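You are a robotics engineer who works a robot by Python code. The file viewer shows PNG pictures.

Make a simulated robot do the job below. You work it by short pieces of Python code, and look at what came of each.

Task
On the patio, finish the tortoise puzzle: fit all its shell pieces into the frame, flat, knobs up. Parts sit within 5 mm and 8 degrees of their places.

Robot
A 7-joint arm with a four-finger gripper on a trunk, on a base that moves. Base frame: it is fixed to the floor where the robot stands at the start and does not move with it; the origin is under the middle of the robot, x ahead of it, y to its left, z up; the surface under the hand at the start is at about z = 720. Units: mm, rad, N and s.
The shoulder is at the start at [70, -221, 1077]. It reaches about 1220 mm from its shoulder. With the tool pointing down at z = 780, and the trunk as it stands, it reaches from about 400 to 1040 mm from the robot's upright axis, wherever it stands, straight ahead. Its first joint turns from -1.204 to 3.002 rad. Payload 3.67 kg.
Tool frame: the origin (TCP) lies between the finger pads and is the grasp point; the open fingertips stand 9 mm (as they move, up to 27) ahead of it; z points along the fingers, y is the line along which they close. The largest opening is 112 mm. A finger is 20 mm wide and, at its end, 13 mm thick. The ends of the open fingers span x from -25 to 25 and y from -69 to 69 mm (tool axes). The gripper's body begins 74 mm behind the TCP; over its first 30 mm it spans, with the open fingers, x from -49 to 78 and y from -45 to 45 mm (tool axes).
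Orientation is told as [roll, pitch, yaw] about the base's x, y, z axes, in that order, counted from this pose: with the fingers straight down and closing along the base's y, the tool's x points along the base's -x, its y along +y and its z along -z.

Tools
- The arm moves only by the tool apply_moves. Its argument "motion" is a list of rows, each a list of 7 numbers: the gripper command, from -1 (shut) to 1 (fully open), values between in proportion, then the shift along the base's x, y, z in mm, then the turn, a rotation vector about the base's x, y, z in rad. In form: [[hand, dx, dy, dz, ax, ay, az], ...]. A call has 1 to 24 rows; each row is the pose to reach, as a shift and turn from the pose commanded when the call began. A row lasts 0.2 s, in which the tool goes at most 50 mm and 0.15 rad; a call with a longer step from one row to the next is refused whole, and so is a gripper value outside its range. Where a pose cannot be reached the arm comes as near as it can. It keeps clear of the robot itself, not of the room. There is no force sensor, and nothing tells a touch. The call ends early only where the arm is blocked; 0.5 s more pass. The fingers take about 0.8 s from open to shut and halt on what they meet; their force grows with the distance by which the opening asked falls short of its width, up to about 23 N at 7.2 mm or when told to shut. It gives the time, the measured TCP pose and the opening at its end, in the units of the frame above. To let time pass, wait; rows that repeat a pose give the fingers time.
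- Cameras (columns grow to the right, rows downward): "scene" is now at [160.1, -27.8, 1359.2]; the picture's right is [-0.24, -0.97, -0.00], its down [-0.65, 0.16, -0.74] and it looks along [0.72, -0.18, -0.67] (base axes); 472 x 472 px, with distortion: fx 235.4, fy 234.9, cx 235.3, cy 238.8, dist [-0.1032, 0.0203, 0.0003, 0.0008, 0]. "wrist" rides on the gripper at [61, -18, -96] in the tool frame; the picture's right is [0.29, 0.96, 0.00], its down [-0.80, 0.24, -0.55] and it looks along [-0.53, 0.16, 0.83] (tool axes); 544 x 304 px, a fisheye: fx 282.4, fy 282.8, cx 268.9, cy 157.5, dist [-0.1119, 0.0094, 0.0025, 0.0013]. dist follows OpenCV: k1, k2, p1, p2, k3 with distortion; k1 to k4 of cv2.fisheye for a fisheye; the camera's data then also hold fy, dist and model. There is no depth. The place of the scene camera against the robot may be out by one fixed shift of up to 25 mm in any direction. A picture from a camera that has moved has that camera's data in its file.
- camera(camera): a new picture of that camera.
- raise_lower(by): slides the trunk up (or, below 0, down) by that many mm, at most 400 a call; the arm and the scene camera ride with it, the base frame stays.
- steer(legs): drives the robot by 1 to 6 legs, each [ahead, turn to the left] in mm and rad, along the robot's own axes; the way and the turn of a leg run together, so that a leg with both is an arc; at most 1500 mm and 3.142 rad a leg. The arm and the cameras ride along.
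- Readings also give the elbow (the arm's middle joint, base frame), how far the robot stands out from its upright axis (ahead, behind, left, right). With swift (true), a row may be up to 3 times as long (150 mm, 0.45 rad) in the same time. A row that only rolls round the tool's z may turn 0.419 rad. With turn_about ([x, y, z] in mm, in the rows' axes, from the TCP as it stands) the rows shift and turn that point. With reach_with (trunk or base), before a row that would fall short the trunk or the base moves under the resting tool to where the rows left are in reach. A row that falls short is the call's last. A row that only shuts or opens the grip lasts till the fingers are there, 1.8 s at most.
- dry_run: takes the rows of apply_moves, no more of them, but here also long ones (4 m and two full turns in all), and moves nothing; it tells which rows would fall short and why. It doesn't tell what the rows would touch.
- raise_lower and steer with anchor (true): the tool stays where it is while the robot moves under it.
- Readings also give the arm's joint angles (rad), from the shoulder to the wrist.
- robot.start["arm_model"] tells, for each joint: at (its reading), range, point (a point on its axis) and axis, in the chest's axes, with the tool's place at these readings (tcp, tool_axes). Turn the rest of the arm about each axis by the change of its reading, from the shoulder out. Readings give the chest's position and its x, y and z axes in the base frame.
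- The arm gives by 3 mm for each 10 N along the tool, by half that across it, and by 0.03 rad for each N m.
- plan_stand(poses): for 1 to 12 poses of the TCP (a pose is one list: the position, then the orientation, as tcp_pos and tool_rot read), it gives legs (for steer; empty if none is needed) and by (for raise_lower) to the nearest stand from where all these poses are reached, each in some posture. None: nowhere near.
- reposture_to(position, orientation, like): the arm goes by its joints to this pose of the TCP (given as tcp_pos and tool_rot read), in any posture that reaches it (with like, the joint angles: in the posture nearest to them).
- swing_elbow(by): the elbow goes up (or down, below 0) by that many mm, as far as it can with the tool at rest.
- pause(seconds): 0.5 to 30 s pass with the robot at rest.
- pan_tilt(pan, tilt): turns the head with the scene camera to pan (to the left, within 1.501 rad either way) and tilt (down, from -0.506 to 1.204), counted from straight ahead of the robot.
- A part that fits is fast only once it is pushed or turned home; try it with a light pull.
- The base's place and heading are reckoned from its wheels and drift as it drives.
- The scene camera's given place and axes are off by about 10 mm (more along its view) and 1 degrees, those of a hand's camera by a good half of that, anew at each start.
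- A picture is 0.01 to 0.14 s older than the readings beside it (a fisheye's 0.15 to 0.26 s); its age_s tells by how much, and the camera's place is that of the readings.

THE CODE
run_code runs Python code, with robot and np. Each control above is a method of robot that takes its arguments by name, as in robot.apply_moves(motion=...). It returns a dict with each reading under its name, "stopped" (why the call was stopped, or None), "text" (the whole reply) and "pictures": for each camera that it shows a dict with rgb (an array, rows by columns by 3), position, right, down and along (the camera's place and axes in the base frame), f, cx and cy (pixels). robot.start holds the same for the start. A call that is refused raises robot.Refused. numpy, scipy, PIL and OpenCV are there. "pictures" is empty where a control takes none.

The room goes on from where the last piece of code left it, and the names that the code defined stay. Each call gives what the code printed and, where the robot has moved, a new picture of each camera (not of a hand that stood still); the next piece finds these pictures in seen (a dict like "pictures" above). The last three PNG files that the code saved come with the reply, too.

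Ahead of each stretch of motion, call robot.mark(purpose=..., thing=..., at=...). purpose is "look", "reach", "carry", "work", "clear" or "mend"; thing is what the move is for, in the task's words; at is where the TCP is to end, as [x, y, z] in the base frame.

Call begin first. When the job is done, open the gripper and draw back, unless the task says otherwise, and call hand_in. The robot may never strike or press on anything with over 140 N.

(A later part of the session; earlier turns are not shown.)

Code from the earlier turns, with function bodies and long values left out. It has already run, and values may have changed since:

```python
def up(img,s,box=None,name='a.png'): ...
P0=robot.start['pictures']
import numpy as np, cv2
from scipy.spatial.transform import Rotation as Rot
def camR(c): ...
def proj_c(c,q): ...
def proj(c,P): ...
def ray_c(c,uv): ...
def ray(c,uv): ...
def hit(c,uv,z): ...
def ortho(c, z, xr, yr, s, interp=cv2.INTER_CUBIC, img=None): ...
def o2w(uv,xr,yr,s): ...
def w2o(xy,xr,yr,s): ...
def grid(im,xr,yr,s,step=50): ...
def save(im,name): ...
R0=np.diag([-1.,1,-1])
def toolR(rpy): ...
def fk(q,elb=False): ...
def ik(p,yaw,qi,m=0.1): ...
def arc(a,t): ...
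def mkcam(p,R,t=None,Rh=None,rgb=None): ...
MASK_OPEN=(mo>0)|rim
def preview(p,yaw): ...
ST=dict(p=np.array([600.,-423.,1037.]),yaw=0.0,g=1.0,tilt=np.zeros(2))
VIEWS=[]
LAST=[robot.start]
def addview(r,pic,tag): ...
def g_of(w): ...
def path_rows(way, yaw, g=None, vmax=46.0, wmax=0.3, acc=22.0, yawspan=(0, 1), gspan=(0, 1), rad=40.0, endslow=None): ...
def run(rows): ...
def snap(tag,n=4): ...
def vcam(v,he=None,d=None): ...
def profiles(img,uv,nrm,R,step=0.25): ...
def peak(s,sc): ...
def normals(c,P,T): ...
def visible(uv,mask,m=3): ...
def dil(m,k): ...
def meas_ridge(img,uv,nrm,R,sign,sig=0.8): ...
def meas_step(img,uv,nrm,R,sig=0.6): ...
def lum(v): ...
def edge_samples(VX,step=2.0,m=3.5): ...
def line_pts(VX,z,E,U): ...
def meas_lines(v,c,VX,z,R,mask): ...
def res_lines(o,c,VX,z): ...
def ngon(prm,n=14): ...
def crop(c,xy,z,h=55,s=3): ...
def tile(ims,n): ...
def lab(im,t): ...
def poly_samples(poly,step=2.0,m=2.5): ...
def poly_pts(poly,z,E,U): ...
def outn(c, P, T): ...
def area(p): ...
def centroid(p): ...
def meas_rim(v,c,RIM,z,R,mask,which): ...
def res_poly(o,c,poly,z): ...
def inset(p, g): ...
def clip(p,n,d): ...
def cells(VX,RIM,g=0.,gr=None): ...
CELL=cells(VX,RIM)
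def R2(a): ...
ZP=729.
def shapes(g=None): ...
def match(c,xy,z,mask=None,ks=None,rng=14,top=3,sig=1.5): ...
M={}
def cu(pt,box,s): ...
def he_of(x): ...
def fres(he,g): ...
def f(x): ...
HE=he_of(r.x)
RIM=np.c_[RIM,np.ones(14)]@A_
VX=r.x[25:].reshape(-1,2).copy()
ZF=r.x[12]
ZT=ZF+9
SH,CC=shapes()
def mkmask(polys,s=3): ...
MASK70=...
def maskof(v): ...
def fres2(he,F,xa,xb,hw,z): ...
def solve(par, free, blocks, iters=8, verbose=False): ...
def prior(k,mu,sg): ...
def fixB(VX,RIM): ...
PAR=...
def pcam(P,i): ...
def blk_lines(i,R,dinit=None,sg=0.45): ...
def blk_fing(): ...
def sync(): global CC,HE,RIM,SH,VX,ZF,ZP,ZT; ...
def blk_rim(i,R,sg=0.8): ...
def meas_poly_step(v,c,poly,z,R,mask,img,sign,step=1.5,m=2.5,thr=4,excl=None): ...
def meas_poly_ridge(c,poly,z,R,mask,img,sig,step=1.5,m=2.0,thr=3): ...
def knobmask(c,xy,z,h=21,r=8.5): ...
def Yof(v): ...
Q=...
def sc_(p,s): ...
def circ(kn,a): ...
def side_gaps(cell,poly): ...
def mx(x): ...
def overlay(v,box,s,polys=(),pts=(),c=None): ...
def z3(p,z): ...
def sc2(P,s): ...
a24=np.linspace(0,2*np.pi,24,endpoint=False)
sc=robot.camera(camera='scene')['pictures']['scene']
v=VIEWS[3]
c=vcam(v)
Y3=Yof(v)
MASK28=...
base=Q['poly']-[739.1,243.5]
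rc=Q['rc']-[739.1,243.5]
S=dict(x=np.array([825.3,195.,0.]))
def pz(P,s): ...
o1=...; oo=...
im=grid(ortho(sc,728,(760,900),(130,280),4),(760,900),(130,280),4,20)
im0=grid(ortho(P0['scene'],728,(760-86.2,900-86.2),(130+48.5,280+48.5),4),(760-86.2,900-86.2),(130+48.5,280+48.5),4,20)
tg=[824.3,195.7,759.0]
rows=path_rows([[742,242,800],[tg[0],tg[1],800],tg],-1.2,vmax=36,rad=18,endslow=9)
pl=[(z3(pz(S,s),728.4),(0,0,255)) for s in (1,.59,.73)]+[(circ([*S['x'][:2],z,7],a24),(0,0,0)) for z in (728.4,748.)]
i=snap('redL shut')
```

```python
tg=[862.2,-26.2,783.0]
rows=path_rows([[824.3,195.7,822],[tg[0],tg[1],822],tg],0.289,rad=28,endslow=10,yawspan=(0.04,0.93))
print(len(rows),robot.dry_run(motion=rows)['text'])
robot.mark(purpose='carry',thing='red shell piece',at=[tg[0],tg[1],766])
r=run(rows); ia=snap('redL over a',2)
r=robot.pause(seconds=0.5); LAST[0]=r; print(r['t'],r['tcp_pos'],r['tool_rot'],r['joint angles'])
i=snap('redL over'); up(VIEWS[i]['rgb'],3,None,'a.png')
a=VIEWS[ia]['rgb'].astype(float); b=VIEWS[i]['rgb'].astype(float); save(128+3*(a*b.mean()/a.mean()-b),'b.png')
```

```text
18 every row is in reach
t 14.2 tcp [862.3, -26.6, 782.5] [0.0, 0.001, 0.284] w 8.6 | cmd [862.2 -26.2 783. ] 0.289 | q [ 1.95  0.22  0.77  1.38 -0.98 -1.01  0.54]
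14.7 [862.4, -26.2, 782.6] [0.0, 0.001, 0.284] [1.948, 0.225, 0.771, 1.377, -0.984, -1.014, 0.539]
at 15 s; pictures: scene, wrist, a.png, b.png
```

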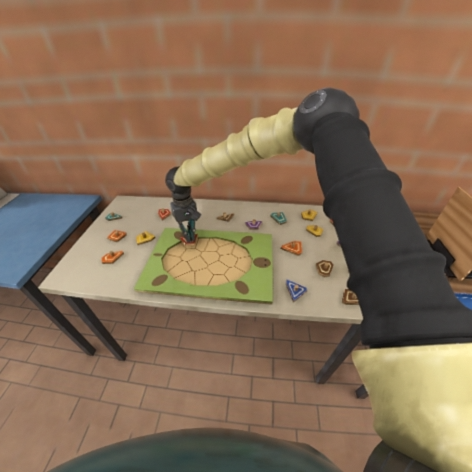

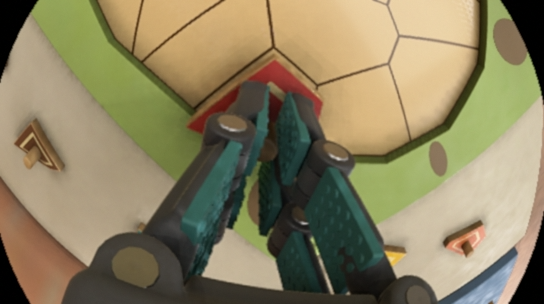

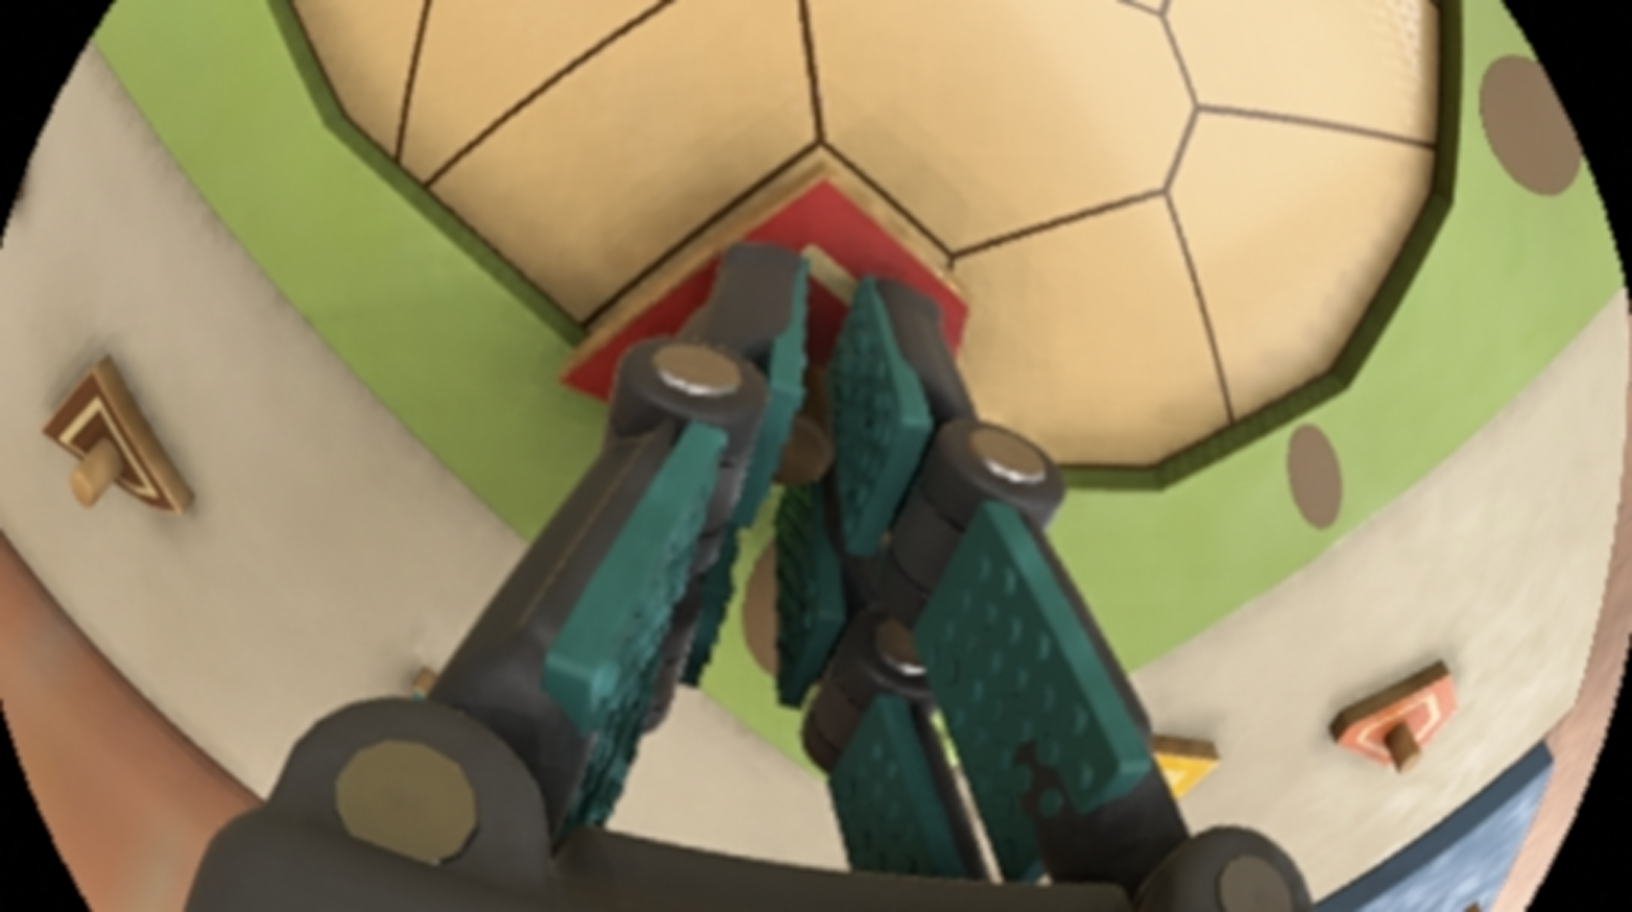

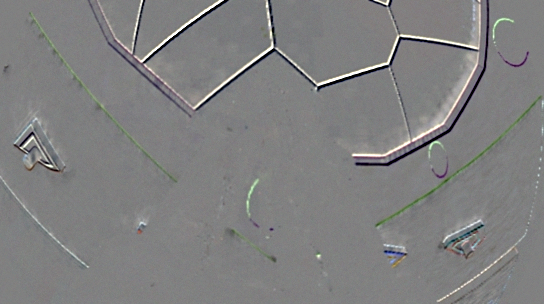

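```python
MASKH=mkmask([[(728,242),(790,246),(812,262),(803,365),(830,375),(830,345),(866,275),(905,280),(942,305),(948,345),(980,422),(1030,432),(1066,475),(1058,535),(1152,725),(1155,760),(1195,836),(1250,826),(1300,860),(1320,912),(180,912),(205,830),(258,800),(310,715),(380,696),(428,696),(500,580),(606,440),(615,370),(660,338),(680,335),(710,285)]])
MASK27=mkmask([[(c_[0]*3/5+450,c_[1]*3/5+60) for c_ in [(365,275),(460,275),(505,300),(490,380),(440,560),(410,650),(330,920),(305,1010)]]+[(560,760),(550,842),(585,826),(585,912),(180,912),(205,830),(258,800),(310,715),(395,692),(450,560),(518,440),(528,340),(570,312),(612,308),(655,262)],
   [(c_[0]*3/5+450,c_[1]*3/5+60) for c_ in [(785,383),(870,400),(910,440),(915,490),(990,625),(1080,650),(1140,730),(1110,820)]]+[(1180,720),(1200,830),(1270,830),(1320,912),(585,912),(585,826),(890,872),(880,770),(865,745),(868,715),(840,705),(824,528),(860,442),(885,442),(877,390)]])
VIEWS[4]['mask']=MASK27
for i in (5,6,7): VIEWS[i]['mask']=MASKH
def maskof(v):
    if 'mask' in v: return v['mask']
    w=v['w']; return MASK_OPEN if w>100 else MASK70 if w>50 else MASK27 if w>20 else MASKH
GF=[1.45,1.55]; RSC=0.659; KH=20.0; TH=8.0
PC={}; PAR['zq']=PAR['zf']+8.3; PAR['zp'][0]=728.4
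def sync():
    global HE,VX,RIM,ZF,ZT,ZP,SH,CC,FACE,CELL
    HE=he_of(PAR['he']); PAR['VX']=fixB(PAR['VX'],PAR['RIM']); VX=PAR['VX']; RIM=PAR['RIM']; ZF=PAR['zf'][0]; ZT=PAR['zt'][0]; ZP=PAR['zp'][0]
    for i,v in enumerate(VIEWS):
        PAR.setdefault('d%d'%i,np.zeros(6)); v['d']=PAR['d%d'%i].copy()
    FACE=cells(VX,RIM,*GF); CELL=cells(VX,RIM,0.); SH,CC=shapes(1.5)
sync()
def tpose(P,i):
    d=P['d%d'%i]; v=VIEWS[i]; return v['p']+d[:3],Rot.from_rotvec(d[3:]).as_matrix()@toolR(v['rpy'])
def Rz(a): return np.array([[np.cos(a),-np.sin(a),0],[np.sin(a),np.cos(a),0],[0,0,1.]])
def ppose(P,n,st,i):
    # rotation and knob foot of a piece; its own axes are those of its cell
    if st=='table': x=P['pt_'+n]; return Rz(x[2]),np.array([x[0],x[1],P['zp'][0]])
    if st=='placed': x=P['pp_'+n]; return Rz(x[2]),np.r_[P['K_'+n]+x[:2],P['zq'][0]]
    x=P['ph_'+n]; p,R=tpose(P,i)
    return R@Rot.from_rotvec([x[4],x[5],0]).as_matrix()@R0@Rz(x[3]),p+R@x[:3]
def pdeps(n,st): return ['K_'+n]+{'table':['pt_'+n,'zp'],'placed':['pp_'+n,'zq'],'hand':['ph_'+n]}[st]
def p3(P,n,st,i,q,dz=0.):
    R,t=ppose(P,n,st,i); return np.c_[q,np.full(len(q),dz)]@R.T+t
def hullmask(c,W,k=0):
    q=(W-c['position'])@camR(c); m=np.zeros((304,544),np.uint8)
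    if (q[:,2]<0.3*np.linalg.norm(q,axis=1)).any(): return m>0
    cv2.fillConvexPoly(m,cv2.convexHull(np.round(proj(c,W)).astype(np.int32)),1); return dil(m,k) if k else m>0
a16=np.linspace(0,2*np.pi,16,endpoint=False); UC=np.c_[np.cos(a16),np.sin(a16)]
def dense(p,n=4): return np.concatenate([np.linspace(p[i],p[(i+1)%len(p)],n,endpoint=False) for i in range(len(p))])
def masks(i):
    v=VIEWS[i]; c=pcam(PAR,i); kn=np.zeros((304,544),bool); body=kn.copy(); hand=kn.copy(); kns={}
    for n,st in v.get('st',{}).items():
        q=dense(CELL[PC[n]['cell']]-PAR['K_'+n])
        kns[n]=hullmask(c,np.r_[p3(PAR,n,st,i,UC*7.5),p3(PAR,n,st,i,UC*7.5,KH)]); kn|=kns[n]
        b=hullmask(c,np.r_[p3(PAR,n,st,i,q),p3(PAR,n,st,i,q,-TH)]); body|=b
        if st=='hand': hand|=b
    return dict(g=maskof(v),kn=kn,body=body,hand=hand,kns=kns)
WOOD=np.array([205,165,115.])
def blk_piece(i,n,R,mk,sg=0.5,knob=True):
    v=VIEWS[i]; st=v['st'][n]; c=pcam(PAR,i); F=FACE[PC[n]['cell']].copy(); K=PAR['K_'+n]; f=v['rgb'].astype(np.float32); out=[]
    Rp,tp=ppose(PAR,n,st,i); qc=(tp-c['position'])@camR(c)
    if qc[2]<0.45*np.linalg.norm(qc): return []
    m=dil(mk['g']|mk['kn'],3)|(dil(mk['hand'],3) if st!='hand' else False); dp=['he','d%d'%i]+pdeps(n,st); res=282/np.linalg.norm(qc)
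    def smp(s,step,mg):
        E,U=poly_samples((F-K)*s,step,mg); q,T=poly_pts(F,0,E,U); W=p3(PAR,n,st,i,(q[:,:2]-K)*s); uv,nn=outn(c,W,T@Rp.T); return q[:,:2],uv,nn,E
    q,uv,nn,E=smp(0.87,2,1); ok=visible(uv,m)
    if ok.sum()<4: return []
    iu=np.round(uv[ok]).astype(int); col=np.median(f[iu[:,1],iu[:,0]],0)
    for kind,s in (('face',1.),('ring',RSC)):
        q,uv,nn,E=smp(s,max(1.2,1.8/res),2.0 if kind=='face' else 2.2); ok=visible(uv,m,4)
        if ok.sum()<2: continue
        if kind=='face':
            d=WOOD*max(0.8,np.percentile(f[...,0],90)/215)-col; img=f@(d/np.linalg.norm(d)).astype(np.float32); mm,a=meas_step(img,uv[ok],nn[ok],R); g=a>4; sgm=sg*1.4
        else:
            d=np.array([245,220,165.])-col; img=f@(d/np.linalg.norm(d)).astype(np.float32); mm,a=meas_ridge(img,uv[ok],nn[ok],R,1,max(0.9,1.25*res)); g=a>3/max(0.9,1.25*res)**2; sgm=sg
        o=dict(q=q[ok][g],m=mm[g],n=nn[ok][g],E=E[ok][g],s=s,kind=kind)
        if g.sum()<2: continue
        fn=lambda P,o=o,sgm=sgm:((proj(pcam(P,i),p3(P,n,st,i,(o['q']-P['K_'+n])*o['s']))-o['m'])*o['n']).sum(1)/sgm
        fn.o=o; fn.tag=(i,n,kind); out.append((fn,dp,1.0))
    return out
def blk_frame(i,R,mk,sg=0.45):
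    v=VIEWS[i]; c=pcam(PAR,i); out=[]; low=dil(mk['g'],4)|dil(mk['body']|mk['kn'],4)
    o=meas_lines(v,c,PAR['VX'],PAR['zf'][0],R,low)
    if o is not None and len(o['E'])>3:
        fn=lambda P,o=o:res_lines(o,pcam(P,i),P['VX'],P['zf'][0])/sg; fn.o=o; fn.tag=(i,'lines'); out.append((fn,['he','d%d'%i,'VX','zf'],1.0))
    for which,zk,m in (('top','zt',dil(mk['g']|mk['kn']|mk['hand'],5)|dil(mk['body'],3)),('bot','zf',low)):
        o=meas_rim(v,c,PAR['RIM'],PAR[zk][0],R,m,which)
        if o is not None and len(o['E'])>3:
            s_=0.8 if v['p'][2]<870 else 1.6
            fn=lambda P,o=o,zk=zk,s_=s_:res_poly(o,pcam(P,i),P['RIM'],P[zk][0])/s_; fn.o=o; fn.tag=(i,'rim',which); out.append((fn,['he','d%d'%i,'RIM',zk],0.6))
    return out
def vprior(i):
    v=VIEWS[i]; mu=np.zeros(6); sg=np.r_[[0.7]*3,[0.0008]*3]
    if v.get('rest'): mu[:3]=0.5*(v['cmd']['p']-v['p'])*(1 if v['cmd'].get('ok',True) else 0); sg[:3]=0.55
    else: sg[:3]=1.0; sg[3:]=0.0012
    return prior('d%d'%i,mu,sg)
OBS={}
def measure(i,R):
    mk=masks(i); B=blk_frame(i,R,mk)
    for n in VIEWS[i].get('st',{}): B+=blk_piece(i,n,R,mk)
    OBS[i]=B; return B
def report(B): print('  '.join('%s:%d %.2f/%.2f'%('.'.join(map(str,b[0].tag)),len(r),np.mean(r),np.std(r)) for b in B if hasattr(b[0],'tag') for r in [b[0](PAR)]))
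def show(i,box=(0,0,544,304),s=3,pts=True):
    v=VIEWS[i]; pl=[]
    for n,st in v.get('st',{}).items():
        q=FACE[PC[n]['cell']]-PAR['K_'+n]; qc=(ppose(PAR,n,st,i)[1]-pcam(PAR,i)['position'])@camR(pcam(PAR,i))
        if qc[2]>0.45*np.linalg.norm(qc): pl+=[(p3(PAR,n,st,i,q),(0,0,255)),(p3(PAR,n,st,i,q*RSC),(0,0,255)),(p3(PAR,n,st,i,UC*7,KH),(0,0,0))]
    return overlay(v,box,s,pl,[(b[0].o['m'],(0,255,0)) for b in OBS.get(i,[])] if pts else [],pcam(PAR,i))
for k,p in CELL.items(): print(k,len(p),(p.mean(0)-centroid(p)).round(1),end='; ')
n='redL'; PC[n]=dict(cell=2); PAR['K_'+n]=np.array([862.2,-26.2]); PAR['pt_'+n]=np.array([739.2,243.3,-1.533]); PAR['ph_'+n]=np.array([0,0,30.5,-0.289,0,0.])
VIEWS[2]['st']={n:'table'}; VIEWS[1]['st']={n:'table'}; VIEWS[7]['st']={n:'hand'}; VIEWS[7]['rest']=True; VIEWS[0]['rest']=True
KP={n:PAR['K_'+n].copy()}
def hprior(n,z=30.6): return prior('ph_'+n,[0,0,z,PAR['ph_'+n][3],0,0],np.array([0.5,0.5,0.6,0.2,0.004,0.004]))
USE=[0,1,2,7]
for R in (4,2.5,1.5,1.5):
    B=blk_fing()+[prior('VX',PAR['VX'],5),prior('RIM',PAR['RIM'],3),hprior(n)]
    for i in USE: B+=measure(i,R)+[vprior(i)]
    sd=solve(PAR,['he','fg','f70','VX','RIM','zf','zt','zp','K_'+n,'pt_'+n,'ph_'+n]+['d%d'%i for i in USE],B); sync()
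print(); report(B)
for k in ['he','fg','zf','zt','zp','K_'+n,'pt_'+n,'ph_'+n]+['d%d'%i for i in USE]: print(k,PAR[k].round(4),sd[k].round(4))
save(show(7),'a.png'); save(show(2,(200,25,320,130),8),'b.png')
```

```text
1 5 [0.5 2.8]; 2 6 [4.8 1.5]; 3 5 [-7.3  2. ]; 4 5 [ 4.3 -2.9]; 5 4 [5.6 3.9]; 6 7 [ 6.  -4.5]; 7 5 [-2.4 -1.8]; 8 6 [-1.2 -3.1]; 9 6 [1.  1.8]; 10 5 [-1.  -0.1]; 11 5 [-0.2 -1.4]; 12 6 [-2.6 -1.7]; 13 5 [ 3.4 -1.5]; 14 6 [-2.7  1.2]; 15 7 [-1.6 -0. ]; 16 6 [-7.7 -1.2]; 17 7 [5.4 0.4]; 18 6 [0.1 4.4]; 19 6 [-1.2  0.2]; 
0.lines:229 -0.01/0.28  0.rim.top:117 -0.24/0.26  0.rim.bot:33 0.06/0.10  1.lines:721 -0.01/0.24  1.rim.top:140 0.07/0.13  1.rim.bot:161 0.08/0.19  1.redL.face:30 -0.09/0.19  1.redL.ring:22 0.22/0.41  2.lines:159 0.02/0.22  2.rim.top:95 -0.49/0.68  2.rim.bot:47 0.56/0.41  2.redL.face:117 -0.05/0.38  2.redL.ring:66 0.20/0.27  7.lines:151 0.00/0.13  7.rim.top:100 -0.14/0.18  7.rim.bot:100 0.16/0.16  7.redL.face:72 -0.17/0.61  7.redL.ring:4 -1.56/0.31
he [ 3.8681  0.0677 -1.47   -0.0065  0.0044 -0.0118] [0.1977 0.171  0.2118 0.0009 0.0013 0.0011]
fg [24.6696  5.0779] [0.1182 0.1109]
zf [727.0794] [0.5356]
zt [737.0491] [0.5367]
zp [727.3272] [0.5984]
K_redL [863.0269 -26.1368] [0.2624 0.2713]
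pt_redL [739.6618 243.725   -1.5401] [0.5609 0.6443 0.0032]
ph_redL [-3.3120e-01 -2.5440e-01  2.9777e+01 -2.9740e-01  1.1000e-03 -2.0000e-04] [0.2839 0.2786 0.424  0.0036 0.0039 0.0039]
d0 [-1.406e-01  4.766e-01  1.806e-01  2.000e-04  2.000e-04  2.000e-04] [0.4744 0.4787 0.4911 0.0007 0.0008 0.0007]
d1 [ 2.4460e-01 -1.6274e+00  8.3330e-01 -1.6000e-03 -5.0000e-04  1.6000e-03] [0.441  0.4298 0.4892 0.001  0.0011 0.0007]
d2 [-1.1890e-01  1.5154e+00 -8.5500e-02  5.0000e-04  4.0000e-04 -1.6000e-03] [0.5294 0.6513 0.5474 0.001  0.001  0.0009]
d7 [-1.167e-01 -3.789e-01 -1.068e-01  4.000e-04 -1.000e-04 -0.000e+00] [0.365  0.3626 0.4363 0.0008 0.0008 0.0007]
at 15 s; pictures: a.png, b.png
```

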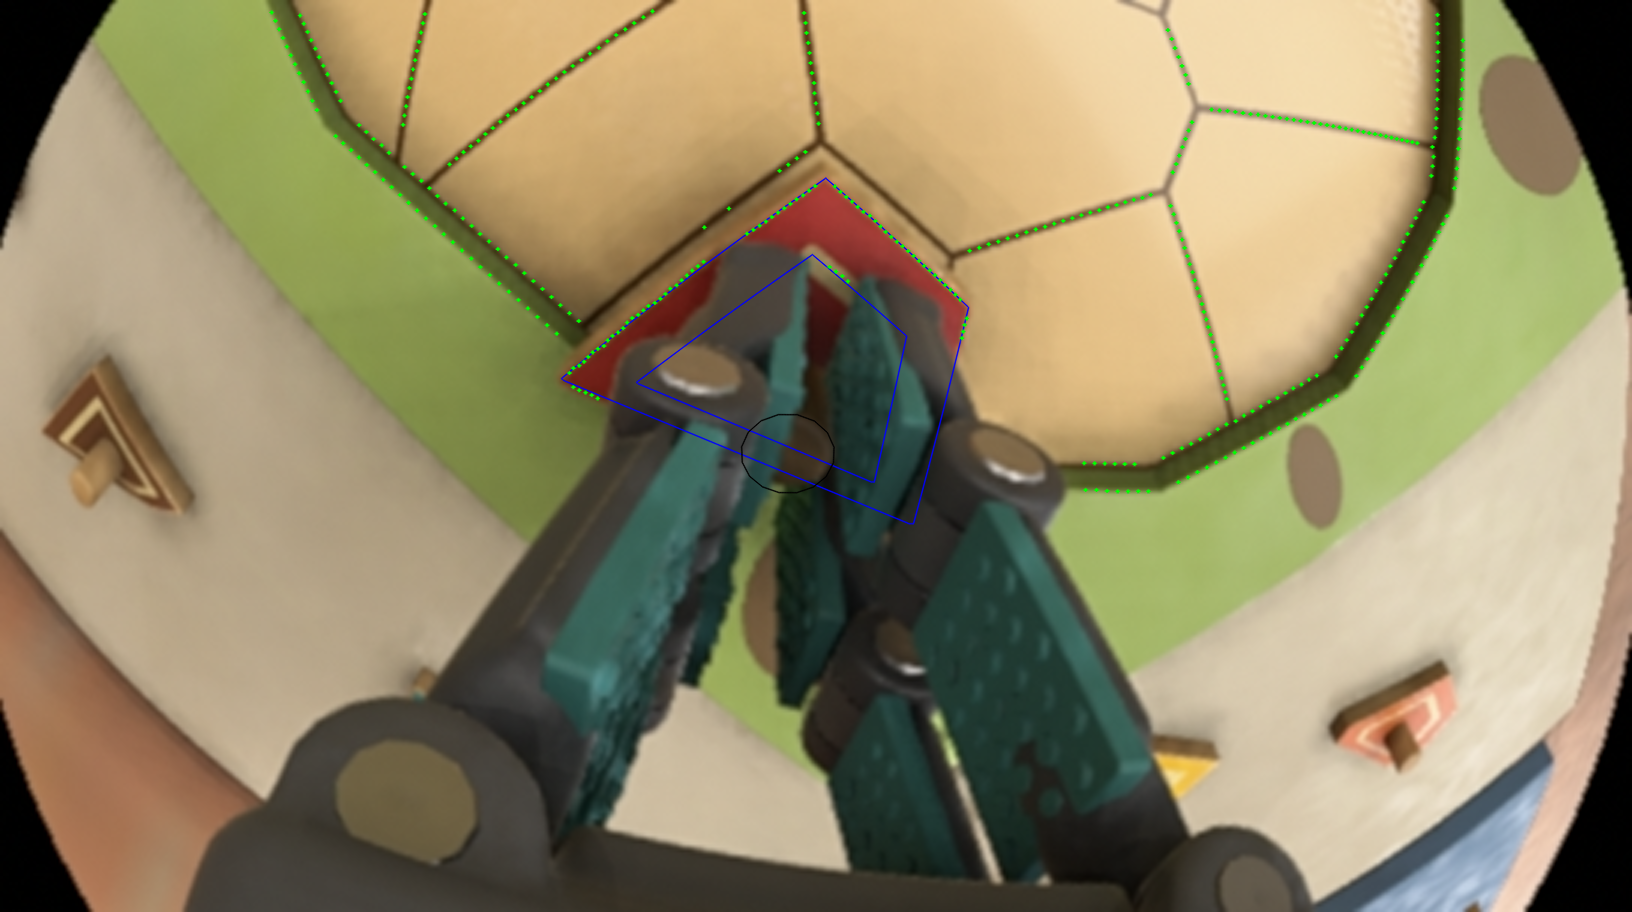

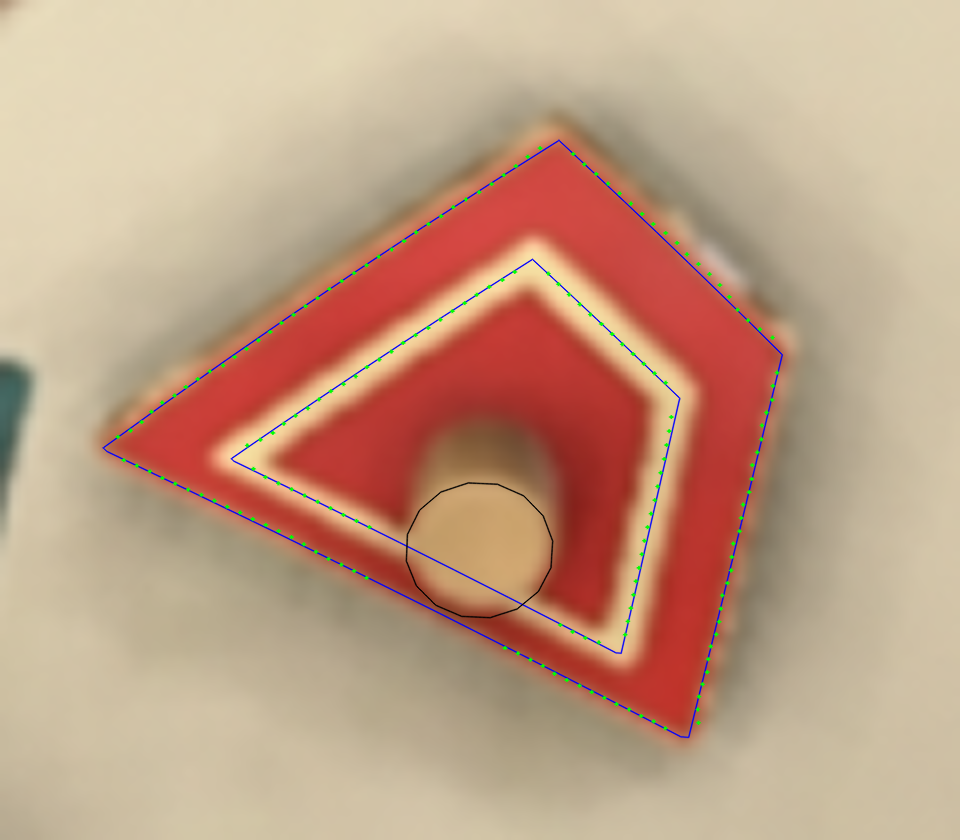

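```python
PAR['gm']=np.array([1.45,1.0,1.45,0.659,0.1,0.0,20.0,7.0])  # face inset, face scale, ring inset, ring scale, extra rim inset, spare, knob height, knob radius
def is_rim(k,F):
    out=[]
    for e in range(len(F)):
        m=(F[e]+F[(e+1)%len(F)])/2; t=F[(e+1)%len(F)]-F[e]; t/=np.linalg.norm(t); ok=False
        for j in range(len(RIM)):
            d=RIM[(j+1)%14]-RIM[j]; d/=np.linalg.norm(d)
            if d@t>0.99995 and abs((m-RIM[j])@[-d[1],d[0]])<3: ok=True
        out.append(ok)
    return np.array(out)
def blk_piece(i,n,R,mk,sg=0.5,knob=True):
    v=VIEWS[i]; st=v['st'][n]; c=pcam(PAR,i); F=FACE[PC[n]['cell']].copy(); K=PAR['K_'+n]; f=v['rgb'].astype(np.float32); out=[]
    Rp,tp=ppose(PAR,n,st,i); qc=(tp-c['position'])@camR(c)
    if qc[2]<0.45*np.linalg.norm(qc): return []
    hm=(dil(mk['hand'],3) if st!='hand' else False)
    m=dil(mk['g']|mk['kn'],3)|hm; dp=['he','gm','d%d'%i]+pdeps(n,st); res=282/np.linalg.norm(qc); rimside=is_rim(0,F)
    def model(P,o):
        gm=P['gm']; g,s=(gm[0],gm[1]) if o['kind']=='face' else (gm[2],gm[3])
        return (o['q']-o['no']*(g+gm[4]*o['rim'])[:,None]-P['K_'+n])*s
    def smp(kind,step,mg):
        E,U=poly_samples((F-K)*(1 if kind=='face' else RSC),step,mg); q,T=poly_pts(F,0,E,U); no=np.c_[T[:,1],-T[:,0]]
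        o=dict(q=q[:,:2]+no*np.where(rimside[E],GF[1],GF[0])[:,None],no=no,rim=rimside[E]*1.0,E=E,kind=kind)
        uv,nn=outn(c,p3(PAR,n,st,i,model(PAR,o)),T@Rp.T); return o,uv,nn
    uv=proj(c,p3(PAR,n,st,i,dense(F-K,12)*0.86)); ok=visible(uv,m)
    if ok.sum()<3: return []
    iu=np.round(uv[ok]).astype(int); col=np.median(f[iu[:,1],iu[:,0]],0)
    for kind in ('face','ring'):
        o,uv,nn=smp(kind,max(1.2,1.8/res),2.0 if kind=='face' else 2.2); ok=visible(uv,m if kind=='face' else dil(m,1),4)
        if ok.sum()<2: continue
        if kind=='face':
            d=WOOD*max(0.8,np.percentile(f[...,0],90)/215)-col; img=f@(d/np.linalg.norm(d)).astype(np.float32); mm,a=meas_step(img,uv[ok],nn[ok],R); g=a>4; sgm=sg*(1.4 if res>1.05 else 3)
        else:
            d=np.array([245,220,165.])-col; img=f@(d/np.linalg.norm(d)).astype(np.float32); mm,a=meas_ridge(img,uv[ok],nn[ok],R,1,max(0.9,1.25*res)); g=a>3/max(0.9,1.25*res)**2; sgm=sg
        if g.sum()<2: continue
        o={k:(x[ok][g] if k!='kind' else x) for k,x in o.items()}; o.update(m=mm[g],n=nn[ok][g])
        fn=lambda P,o=o,sgm=sgm:((proj(pcam(P,i),p3(P,n,st,i,model(P,o)))-o['m'])*o['n']).sum(1)/sgm
        fn.o=o; fn.tag=(i,n,kind); out.append((fn,dp,1.0))
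    if knob and st!='hand' and res>0.9:
        a_=np.linspace(0,2*np.pi,28,endpoint=False); U=np.c_[np.cos(a_),np.sin(a_)]; W=p3(PAR,n,st,i,U*PAR['gm'][7],PAR['gm'][6]); uv,nn=outn(c,W,np.c_[-U[:,1],U[:,0],0*a_]@Rp.T)
        tocam=(c['position']-tp)@Rp; tocam=tocam[:2]/np.linalg.norm(tocam[:2])
        oth=np.zeros((304,544),bool)
        for k_,m_ in mk['kns'].items():
            if k_!=n: oth|=m_
        ok=visible(uv,dil(mk['g']|oth,3)|hm,4)&(U@tocam<0.2)
        # only where plain face colour lies behind
        bu=np.clip(np.round(uv+nn*2.2).astype(int),0,[543,303]); bc=f[bu[:,1],bu[:,0]]; cs=(bc@col)/np.linalg.norm(bc,axis=1)/np.linalg.norm(col); ok&=(cs>0.992)&(np.linalg.norm(bc,axis=1)<1.12*np.linalg.norm(col))
        if ok.sum()>=4:
            cu_=np.round(proj(c,p3(PAR,n,st,i,np.zeros((1,2)),KH))[0]).astype(int).clip(0,[543,303]); d=np.median(bc[ok],0)-f[cu_[1],cu_[0]]
            mm,a=meas_step(f@(d/(np.linalg.norm(d)+1e-6)).astype(np.float32),uv[ok],nn[ok],R); g=a>5
            if g.sum()>=4:
                o=dict(U=U[ok][g],m=mm[g],n=nn[ok][g])
                fn=lambda P,o=o:((proj(pcam(P,i),p3(P,n,st,i,o['U']*P['gm'][7],P['gm'][6]))-o['m'])*o['n']).sum(1)/0.7
                fn.o=o; fn.tag=(i,n,'knob'); out.append((fn,dp,1.0))
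    return out
def add_piece(n,k,cen,th):
    PC[n]=dict(cell=k); K=CELL[k].mean(0); PAR['K_'+n]=K.copy(); KP[n]=K.copy(); PAR['pt_'+n]=np.r_[np.array(cen)+R2(th)@(K-CC[k]),th]
for n,vi,xy in (('orangeL2',3,(856,277)),('orangeL1',4,(978,275)),('tealL',4,(1130,315)),('brownT',7,(1002,-197))):
    m=match(pcam(PAR,vi),xy,727.5,dil(maskof(VIEWS[vi]),1),top=4); print(n,[(b[1],round(b[0],2),round(np.degrees(b[2])),b[3].round()) for b in m]); M[n]=m
save(np.hstack([crop(pcam(PAR,vi),xy,727.5,55,3.6) for vi,xy in ((3,(856,277)),(4,(978,275)),(4,(1130,315)),(7,(1002,-197)))]),'a.png')
up(VIEWS[3]['rgb'],9,(380,122,500,270),'b.png')
```

```text
orangeL2 [(6, 0.75, -8, array([856., 277.])), (19, 0.5, -72, array([859., 279.])), (10, 0.49, 172, array([856., 280.])), (9, 0.47, 124, array([859., 280.]))]
orangeL1 [(16, 0.74, 36, array([986., 278.])), (18, 0.64, -156, array([986., 278.])), (9, 0.58, 116, array([987., 278.])), (5, 0.5, -44, array([986., 286.]))]
tealL [(4, 0.48, -104, array([1141.,  321.])), (10, 0.4, 144, array([1140.,  321.])), (2, 0.39, -52, array([1142.,  322.])), (3, 0.36, 80, array([1138.,  318.]))]
brownT [(5, 0.65, 40, array([1003., -198.])), (16, 0.47, 124, array([1012., -198.])), (4, 0.42, 80, array([1006., -193.])), (18, 0.41, 120, array([1012., -197.]))]
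at 15 s; pictures: a.png, b.png
```

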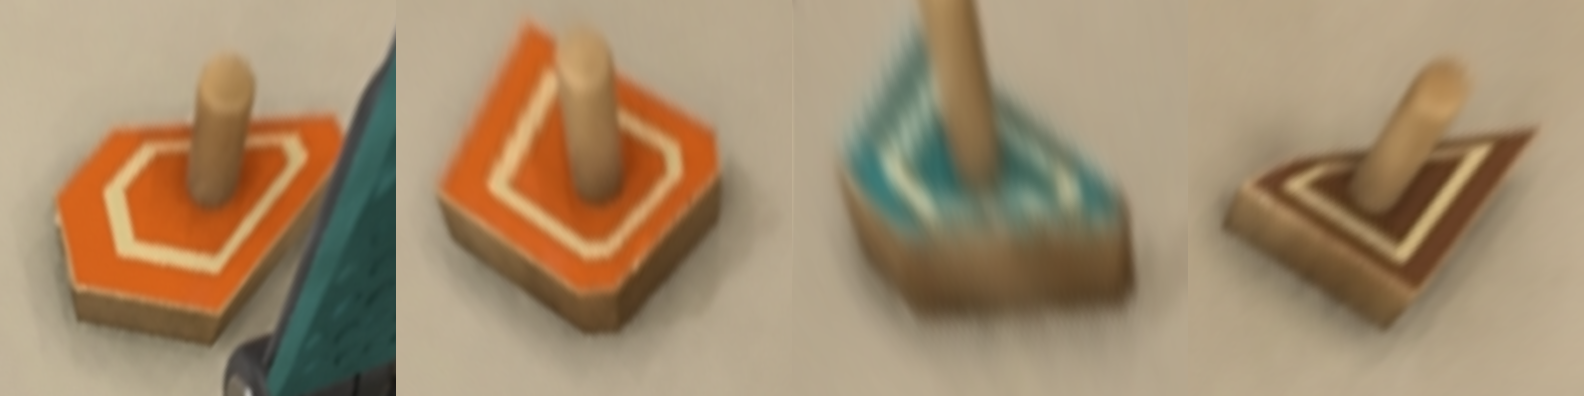

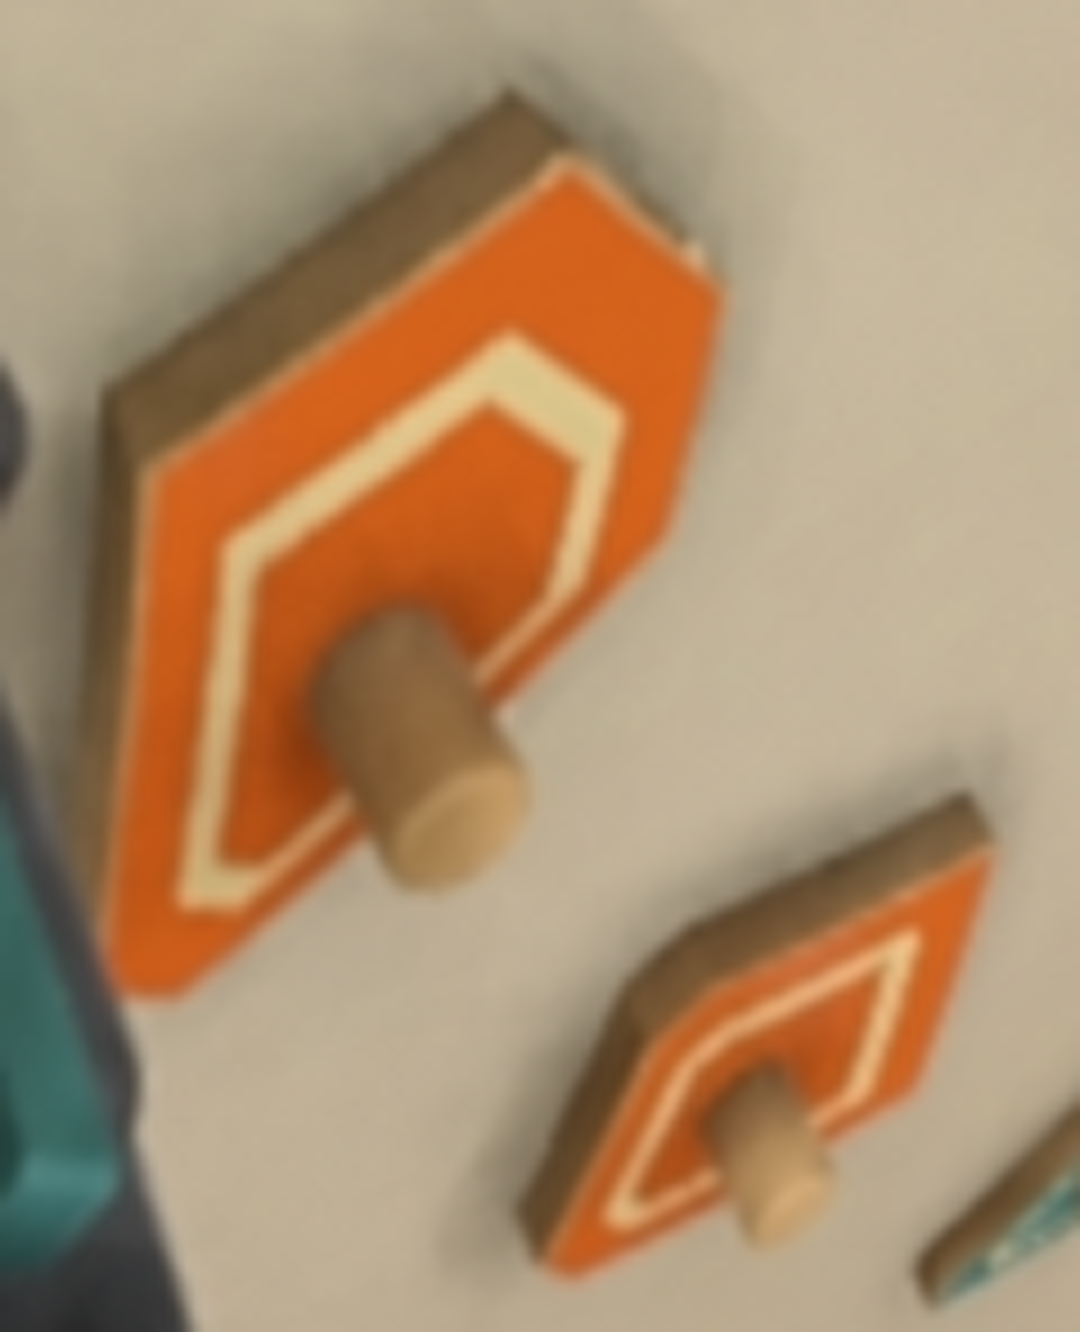

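```python
def ring_refine(n,i,R=(5,3,2)):
    for r_ in R:
        mk=masks(i); B=[b for b in blk_piece(i,n,r_,mk,knob=False) if r_<=3 or b[0].tag[2]=='ring']
        solve(PAR,['pt_'+n],B+[prior('pt_'+n,PAR['pt_'+n],np.array([5,5,0.2]))])
for n,vi in (('orangeL2',3),('orangeL1',4),('brownT',7)):
    b=M[n][0]; add_piece(n,b[1],b[3]-R2(b[2])@(CELL[b[1]].mean(0)-CC[b[1]])*(1-RSC),b[2])
    for j in {'orangeL2':(1,2,3,4,5),'orangeL1':(2,3,4,5,7),'brownT':(0,1,7)}[n]:
        PAR.setdefault('d%d'%j,np.zeros(6)); VIEWS[j].setdefault('st',{})[n]='table'
    ring_refine(n,vi); print(n,PAR['pt_'+n])
VIEWS[5]['rest']=True
USE=[0,1,2,3,4,5,7]
def kprior(n,sg=1.5): return prior('K_'+n,KP[n],sg)
def gmprior(): return prior('gm',[1.45,1.0,1.45,0.659,0.1,0,20,7],np.array([1,0.03,1,0.03,0.5,1,1.5,0.3]))
for R in (3,2,1.5,1.5):
    B=blk_fing()+[prior('VX',PAR['VX'],5),prior('RIM',PAR['RIM'],3),hprior('redL'),gmprior()]+[kprior(n) for n in PC]
    for i in USE: B+=measure(i,R)+[vprior(i)]
    fr=['he','fg','f70','VX','RIM','zf','zt','zp','gm','ph_redL']+['K_'+n for n in PC]+['pt_'+n for n in PC]+['d%d'%i for i in USE]
    sd=solve(PAR,fr,B,iters=5); sync()
report(B)
for k in fr:
    if k not in('VX','RIM'): print(k,PAR[k].round(4),sd[k].round(4))
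for n in PC: print(n,(PAR['K_'+n]-CELL[PC[n]['cell']].mean(0)).round(2))
# side height: bottom edge of the sides that face the camera
for n,i in (('orangeL2',3),('orangeL1',4),('orangeL1',3),('brownT',7)):
    v=VIEWS[i]; c=pcam(PAR,i); Rp,tp=ppose(PAR,n,'table',i); F=inset(CELL[PC[n]['cell']],0.8)-PAR['K_'+n]; E,U=poly_samples(F,2,4); q,T=poly_pts(F,0,E,U); T=T@Rp.T
    no=np.c_[T[:,1],-T[:,0]]; W=p3(PAR,n,'table',i,q[:,:2],-8.5); fac=((c['position']-W)[:,:2]*no).sum(1)/(c['position'][2]-720); uv,nn=outn(c,W,T); ok=visible(uv,dil(maskof(v),4))&(fac>0.45)
    mm,a=meas_step(Yof(v),uv[ok],nn[ok],3); d1=((proj(c,W[ok]+[0,0,-1])-uv[ok])*nn[ok]).sum(1); th=8.5+((mm-uv[ok])*nn[ok]).sum(1)/d1
    print(n,i,[(int(e),round(float(fac[ok][E[ok]==e].mean()),2),round(float(np.median(th[E[ok]==e])),2)) for e in np.unique(E[ok])])
save(show(4),'a.png')
```

```text
orangeL2 [ 8.59789402e+02  2.73551734e+02 -1.69259639e-01]
orangeL1 [9.83012435e+02 2.73877395e+02 6.59466491e-01]
brownT [ 1.00468188e+03 -1.93799720e+02  7.03172892e-01]
0.lines:224 -0.01/0.28  0.rim.top:78 -0.23/0.30  0.rim.bot:33 0.17/0.10  0.brownT.face:15 -0.23/0.17  0.brownT.ring:6 0.37/0.52  1.lines:716 0.00/0.24  1.rim.top:140 -0.02/0.13  1.rim.bot:159 0.19/0.20  1.redL.face:30 0.01/0.09  1.redL.ring:21 0.08/0.30  1.orangeL2.face:19 0.25/0.35  1.orangeL2.ring:16 0.18/0.58  1.brownT.face:36 -0.01/0.25  1.brownT.ring:15 0.22/0.80  2.lines:153 -0.06/0.23  2.rim.top:90 -0.33/0.38  2.rim.bot:43 0.19/0.21  2.redL.face:118 0.22/0.35  2.redL.ring:65 0.00/0.23  2.redL.knob:8 0.14/0.23  2.orangeL2.face:50 -0.03/0.15  2.orangeL2.ring:24 -0.07/0.81  2.orangeL1.face:51 0.15/0.16  2.orangeL1.ring:27 0.07/0.25  3.lines:17 -0.33/0.83  3.rim.top:46 -0.22/0.22  3.rim.bot:23 0.89/0.43  3.orangeL2.face:117 0.07/0.26  3.orangeL2.ring:72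 -0.24/0.70  3.orangeL1.face:87 0.20/0.16  3.orangeL1.ring:40 0.28/0.32  4.lines:322 -0.04/0.25  4.rim.top:104 0.11/0.39  4.rim.bot:95 0.11/0.38  4.orangeL2.face:115 -0.23/0.43  4.orangeL2.ring:80 -0.24/0.45  4.orangeL1.face:115 0.31/0.24  4.orangeL1.ring:60 0.23/0.28  5.lines:322 0.00/0.22  5.rim.top:106 0.01/0.54  5.rim.bot:92 0.12/0.33  5.orangeL2.face:117 -0.32/0.50  5.orangeL2.ring:80 0.15/0.57  5.orangeL1.face:113 0.27/0.32  5.orangeL1.ring:58 0.13/0.35  7.lines:150 0.00/0.16  7.rim.top:96 -0.38/0.36  7.rim.bot:102 0.68/0.35  7.redL.face:72 -0.15/0.54  7.redL.ring:3 -2.33/0.25  7.brownT.face:83 0.03/0.12  7.brownT.ring:35 0.23/0.40
he [ 3.8741 -0.0862 -1.3977 -0.007   0.0039 -0.0133] [0.1529 0.1361 0.2026 0.0006 0.0007 0.0009]
fg [24.6524  5.0821] [0.1193 0.1115]
f70 [35.7663 23.4727] [0.1494 0.3022]
zf [727.4847] [0.3803]
zt [736.7085] [0.382]
zp [728.3473] [0.4601]
gm [ 1.7601  1.0094  1.786   0.6572 -0.1734  0.     18.8358  6.8497] [0.1394 0.0065 0.2059 0.0056 0.1129 1.     1.0048 0.214 ]
ph_redL [-1.72000e-01 -3.72900e-01  2.97612e+01 -2.97300e-01  6.00000e-04
 -0.00000e+00] [0.2936 0.2299 0.4256 0.0034 0.0038 0.0039]
K_redL [862.4318 -26.1181] [0.2665 0.2229]
K_orangeL2 [ 802.4816 -164.3222] [0.2321 0.2325]
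K_orangeL1 [735.7357 -44.7327] [0.3872 0.3265]
K_brownT [ 844.6743 -144.2033] [0.727  1.0456]
pt_redL [738.635  243.5672  -1.5387] [0.4036 0.4306 0.0032]
pt_orangeL2 [ 8.592635e+02  2.738389e+02 -1.654000e-01] [0.4738 0.4455 0.0018]
pt_orangeL1 [9.790940e+02 2.731505e+02 6.558000e-01] [0.7458 0.5193 0.0043]
pt_brownT [ 1.0032692e+03 -1.9309750e+02  7.0370000e-01] [0.9626 0.8708 0.007 ]
d0 [-2.025e-01  4.529e-01  2.150e-01  2.000e-04  2.000e-04  2.000e-04] [0.4574 0.4636 0.4651 0.0007 0.0007 0.0007]
d1 [-1.6220e-01 -1.6436e+00  9.6830e-01 -1.6000e-03 -3.0000e-04  1.2000e-03] [0.372  0.3925 0.4123 0.0009 0.001  0.0006]
d2 [-0.8633  0.7274  0.0969  0.0017  0.0009 -0.0009] [0.3836 0.421  0.4043 0.0008 0.0008 0.0007]
d3 [ 7.901e-01  6.100e-01  2.000e-02 -6.000e-04  2.000e-03  1.000e-03] [0.3974 0.4    0.3618 0.0009 0.0008 0.0008]
d4 [ 9.0400e-01  2.9760e-01 -1.2776e+00 -7.0000e-04  3.0000e-04 -7.0000e-04] [0.3222 0.3556 0.3235 0.0006 0.0007 0.0005]
d5 [ 6.186e-01 -7.353e-01  1.505e-01 -2.000e-04 -1.100e-03  2.000e-04] [0.3203 0.354  0.3203 0.0006 0.0006 0.0005]
d7 [-6.210e-01 -2.176e-01  3.927e-01  4.000e-04  1.000e-04 -2.000e-04] [0.2877 0.3113 0.3307 0.0007 0.0007 0.0006]
redL [ 0.2  -0.39]
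orangeL2 [ 0.18 -0.64]
orangeL1 [-1.67  0.2 ]
brownT [-0.4  -0.08]
orangeL2 3 [(5, 0.94, 10.86)]
orangeL1 4 [(1, 0.87, 10.54), (2, 1.23, 10.53), (3, 0.93, 10.75)]
orangeL1 3 [(1, 1.59, 10.19), (2, 1.84, 10.35), (3, 1.1, 10.44)]
brownT 7 [(2, 1.37, 10.18)]
at 15 s; pictures: a.png
```

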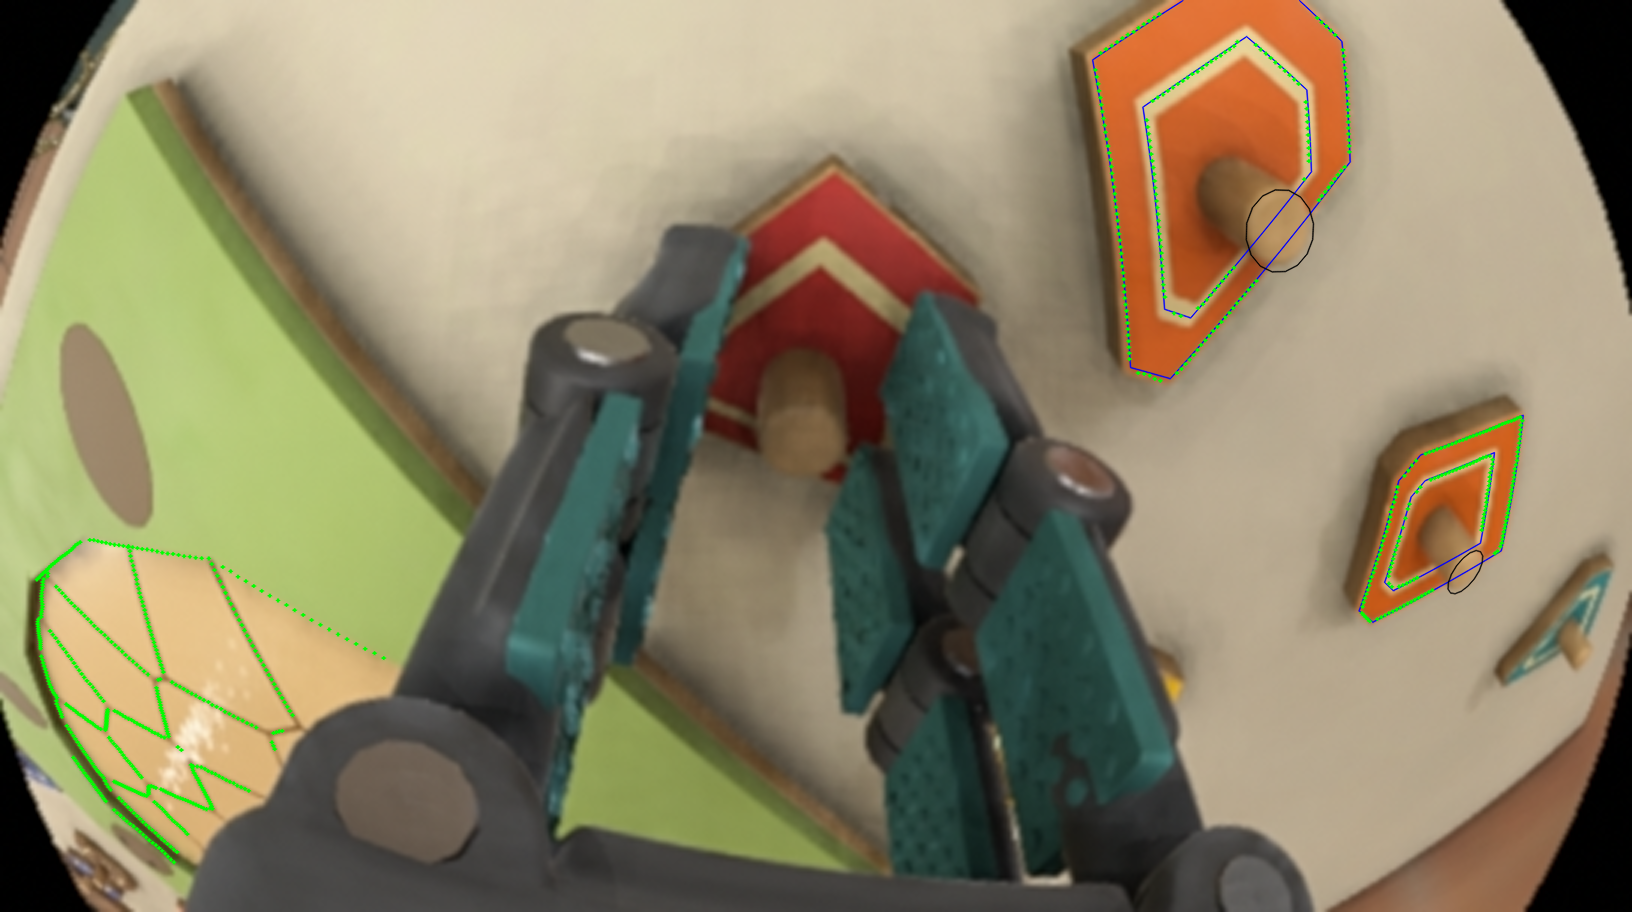

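```python
TH=10.; KH=18.5; PAR['zq']=np.array([736.7])
def offset(n,i):
    R,t=ppose(PAR,n,'hand',i); return np.r_[t[:2]-PAR['K_'+n],np.arctan2(R[1,0]-R[0,1],R[0,0]+R[1,1])],t[2],R[:2,2]
e,zz,tl=offset('redL',7); print(e,zz,tl)
def down_rows(corr,dz,dyaw,fr=(0.15,0.38,0.62,0.84,1.0)):
    return [[ST['g'],*map(float,np.array(corr)*min(1,0.7+0.3*j)),float(dz*f),0.,0.,float(dyaw*min(1,0.7+0.3*j))] for j,f in enumerate(fr)]
def settle(tag,n=4):
    r=robot.pause(seconds=0.5); LAST[0]=r; i=snap(tag,n); VIEWS[i]['rest']=True; sync(); print('rest',r['tcp_pos'],r['tool_rot'],r['gripper_width'],'view',i); return i
rows=down_rows(-e[:2],767.4-ST['p'][2],-e[2])
robot.mark(purpose='carry',thing='red shell piece',at=[862.4,-26.1,767.4])
r=run(rows); i=settle('redL down'); VIEWS[i]['st']={'redL':'hand','brownT':'table'}
for R in (3,2,1.5):
    B=measure(i,R)+[vprior(i)]; solve(PAR,['d%d'%i],B)
report(B); print(PAR['d%d'%i],offset('redL',i))
save(show(i,(140,0,400,180),6,False),'a.png')
```

```text
[-0.41595555 -0.6044153  -0.01352396] 753.2311595743632 [0.00091033 0.00039209]
t 16.2 tcp [863.1, -25.2, 769.5] [-0.001, 0.002, 0.302] w 8.6 | cmd [862.6 -25.6 767.4] 0.303 | q [ 1.92  0.22  0.78  1.37 -1.   -1.01  0.53]
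rest [863.1, -25.3, 769.4] [-0.001, 0.002, 0.302] 8.6 view 8
8.lines:142 0.09/0.17  8.rim.top:95 -0.47/0.47  8.rim.bot:97 0.62/0.42  8.redL.face:72 0.23/0.36  8.redL.ring:2 -2.38/0.23  8.brownT.face:85 0.02/0.12  8.brownT.ring:37 0.39/0.47
[-3.53776309e-01 -4.09162288e-01 -1.31726957e+00  9.00145373e-04
  3.31214065e-04 -3.72617470e-03] (array([0.53042458, 0.08389537, 0.00096918]), np.float64(738.3212532497224), array([0.00175293, 0.00119765]))
at 17 s; pictures: scene, wrist, a.png
```

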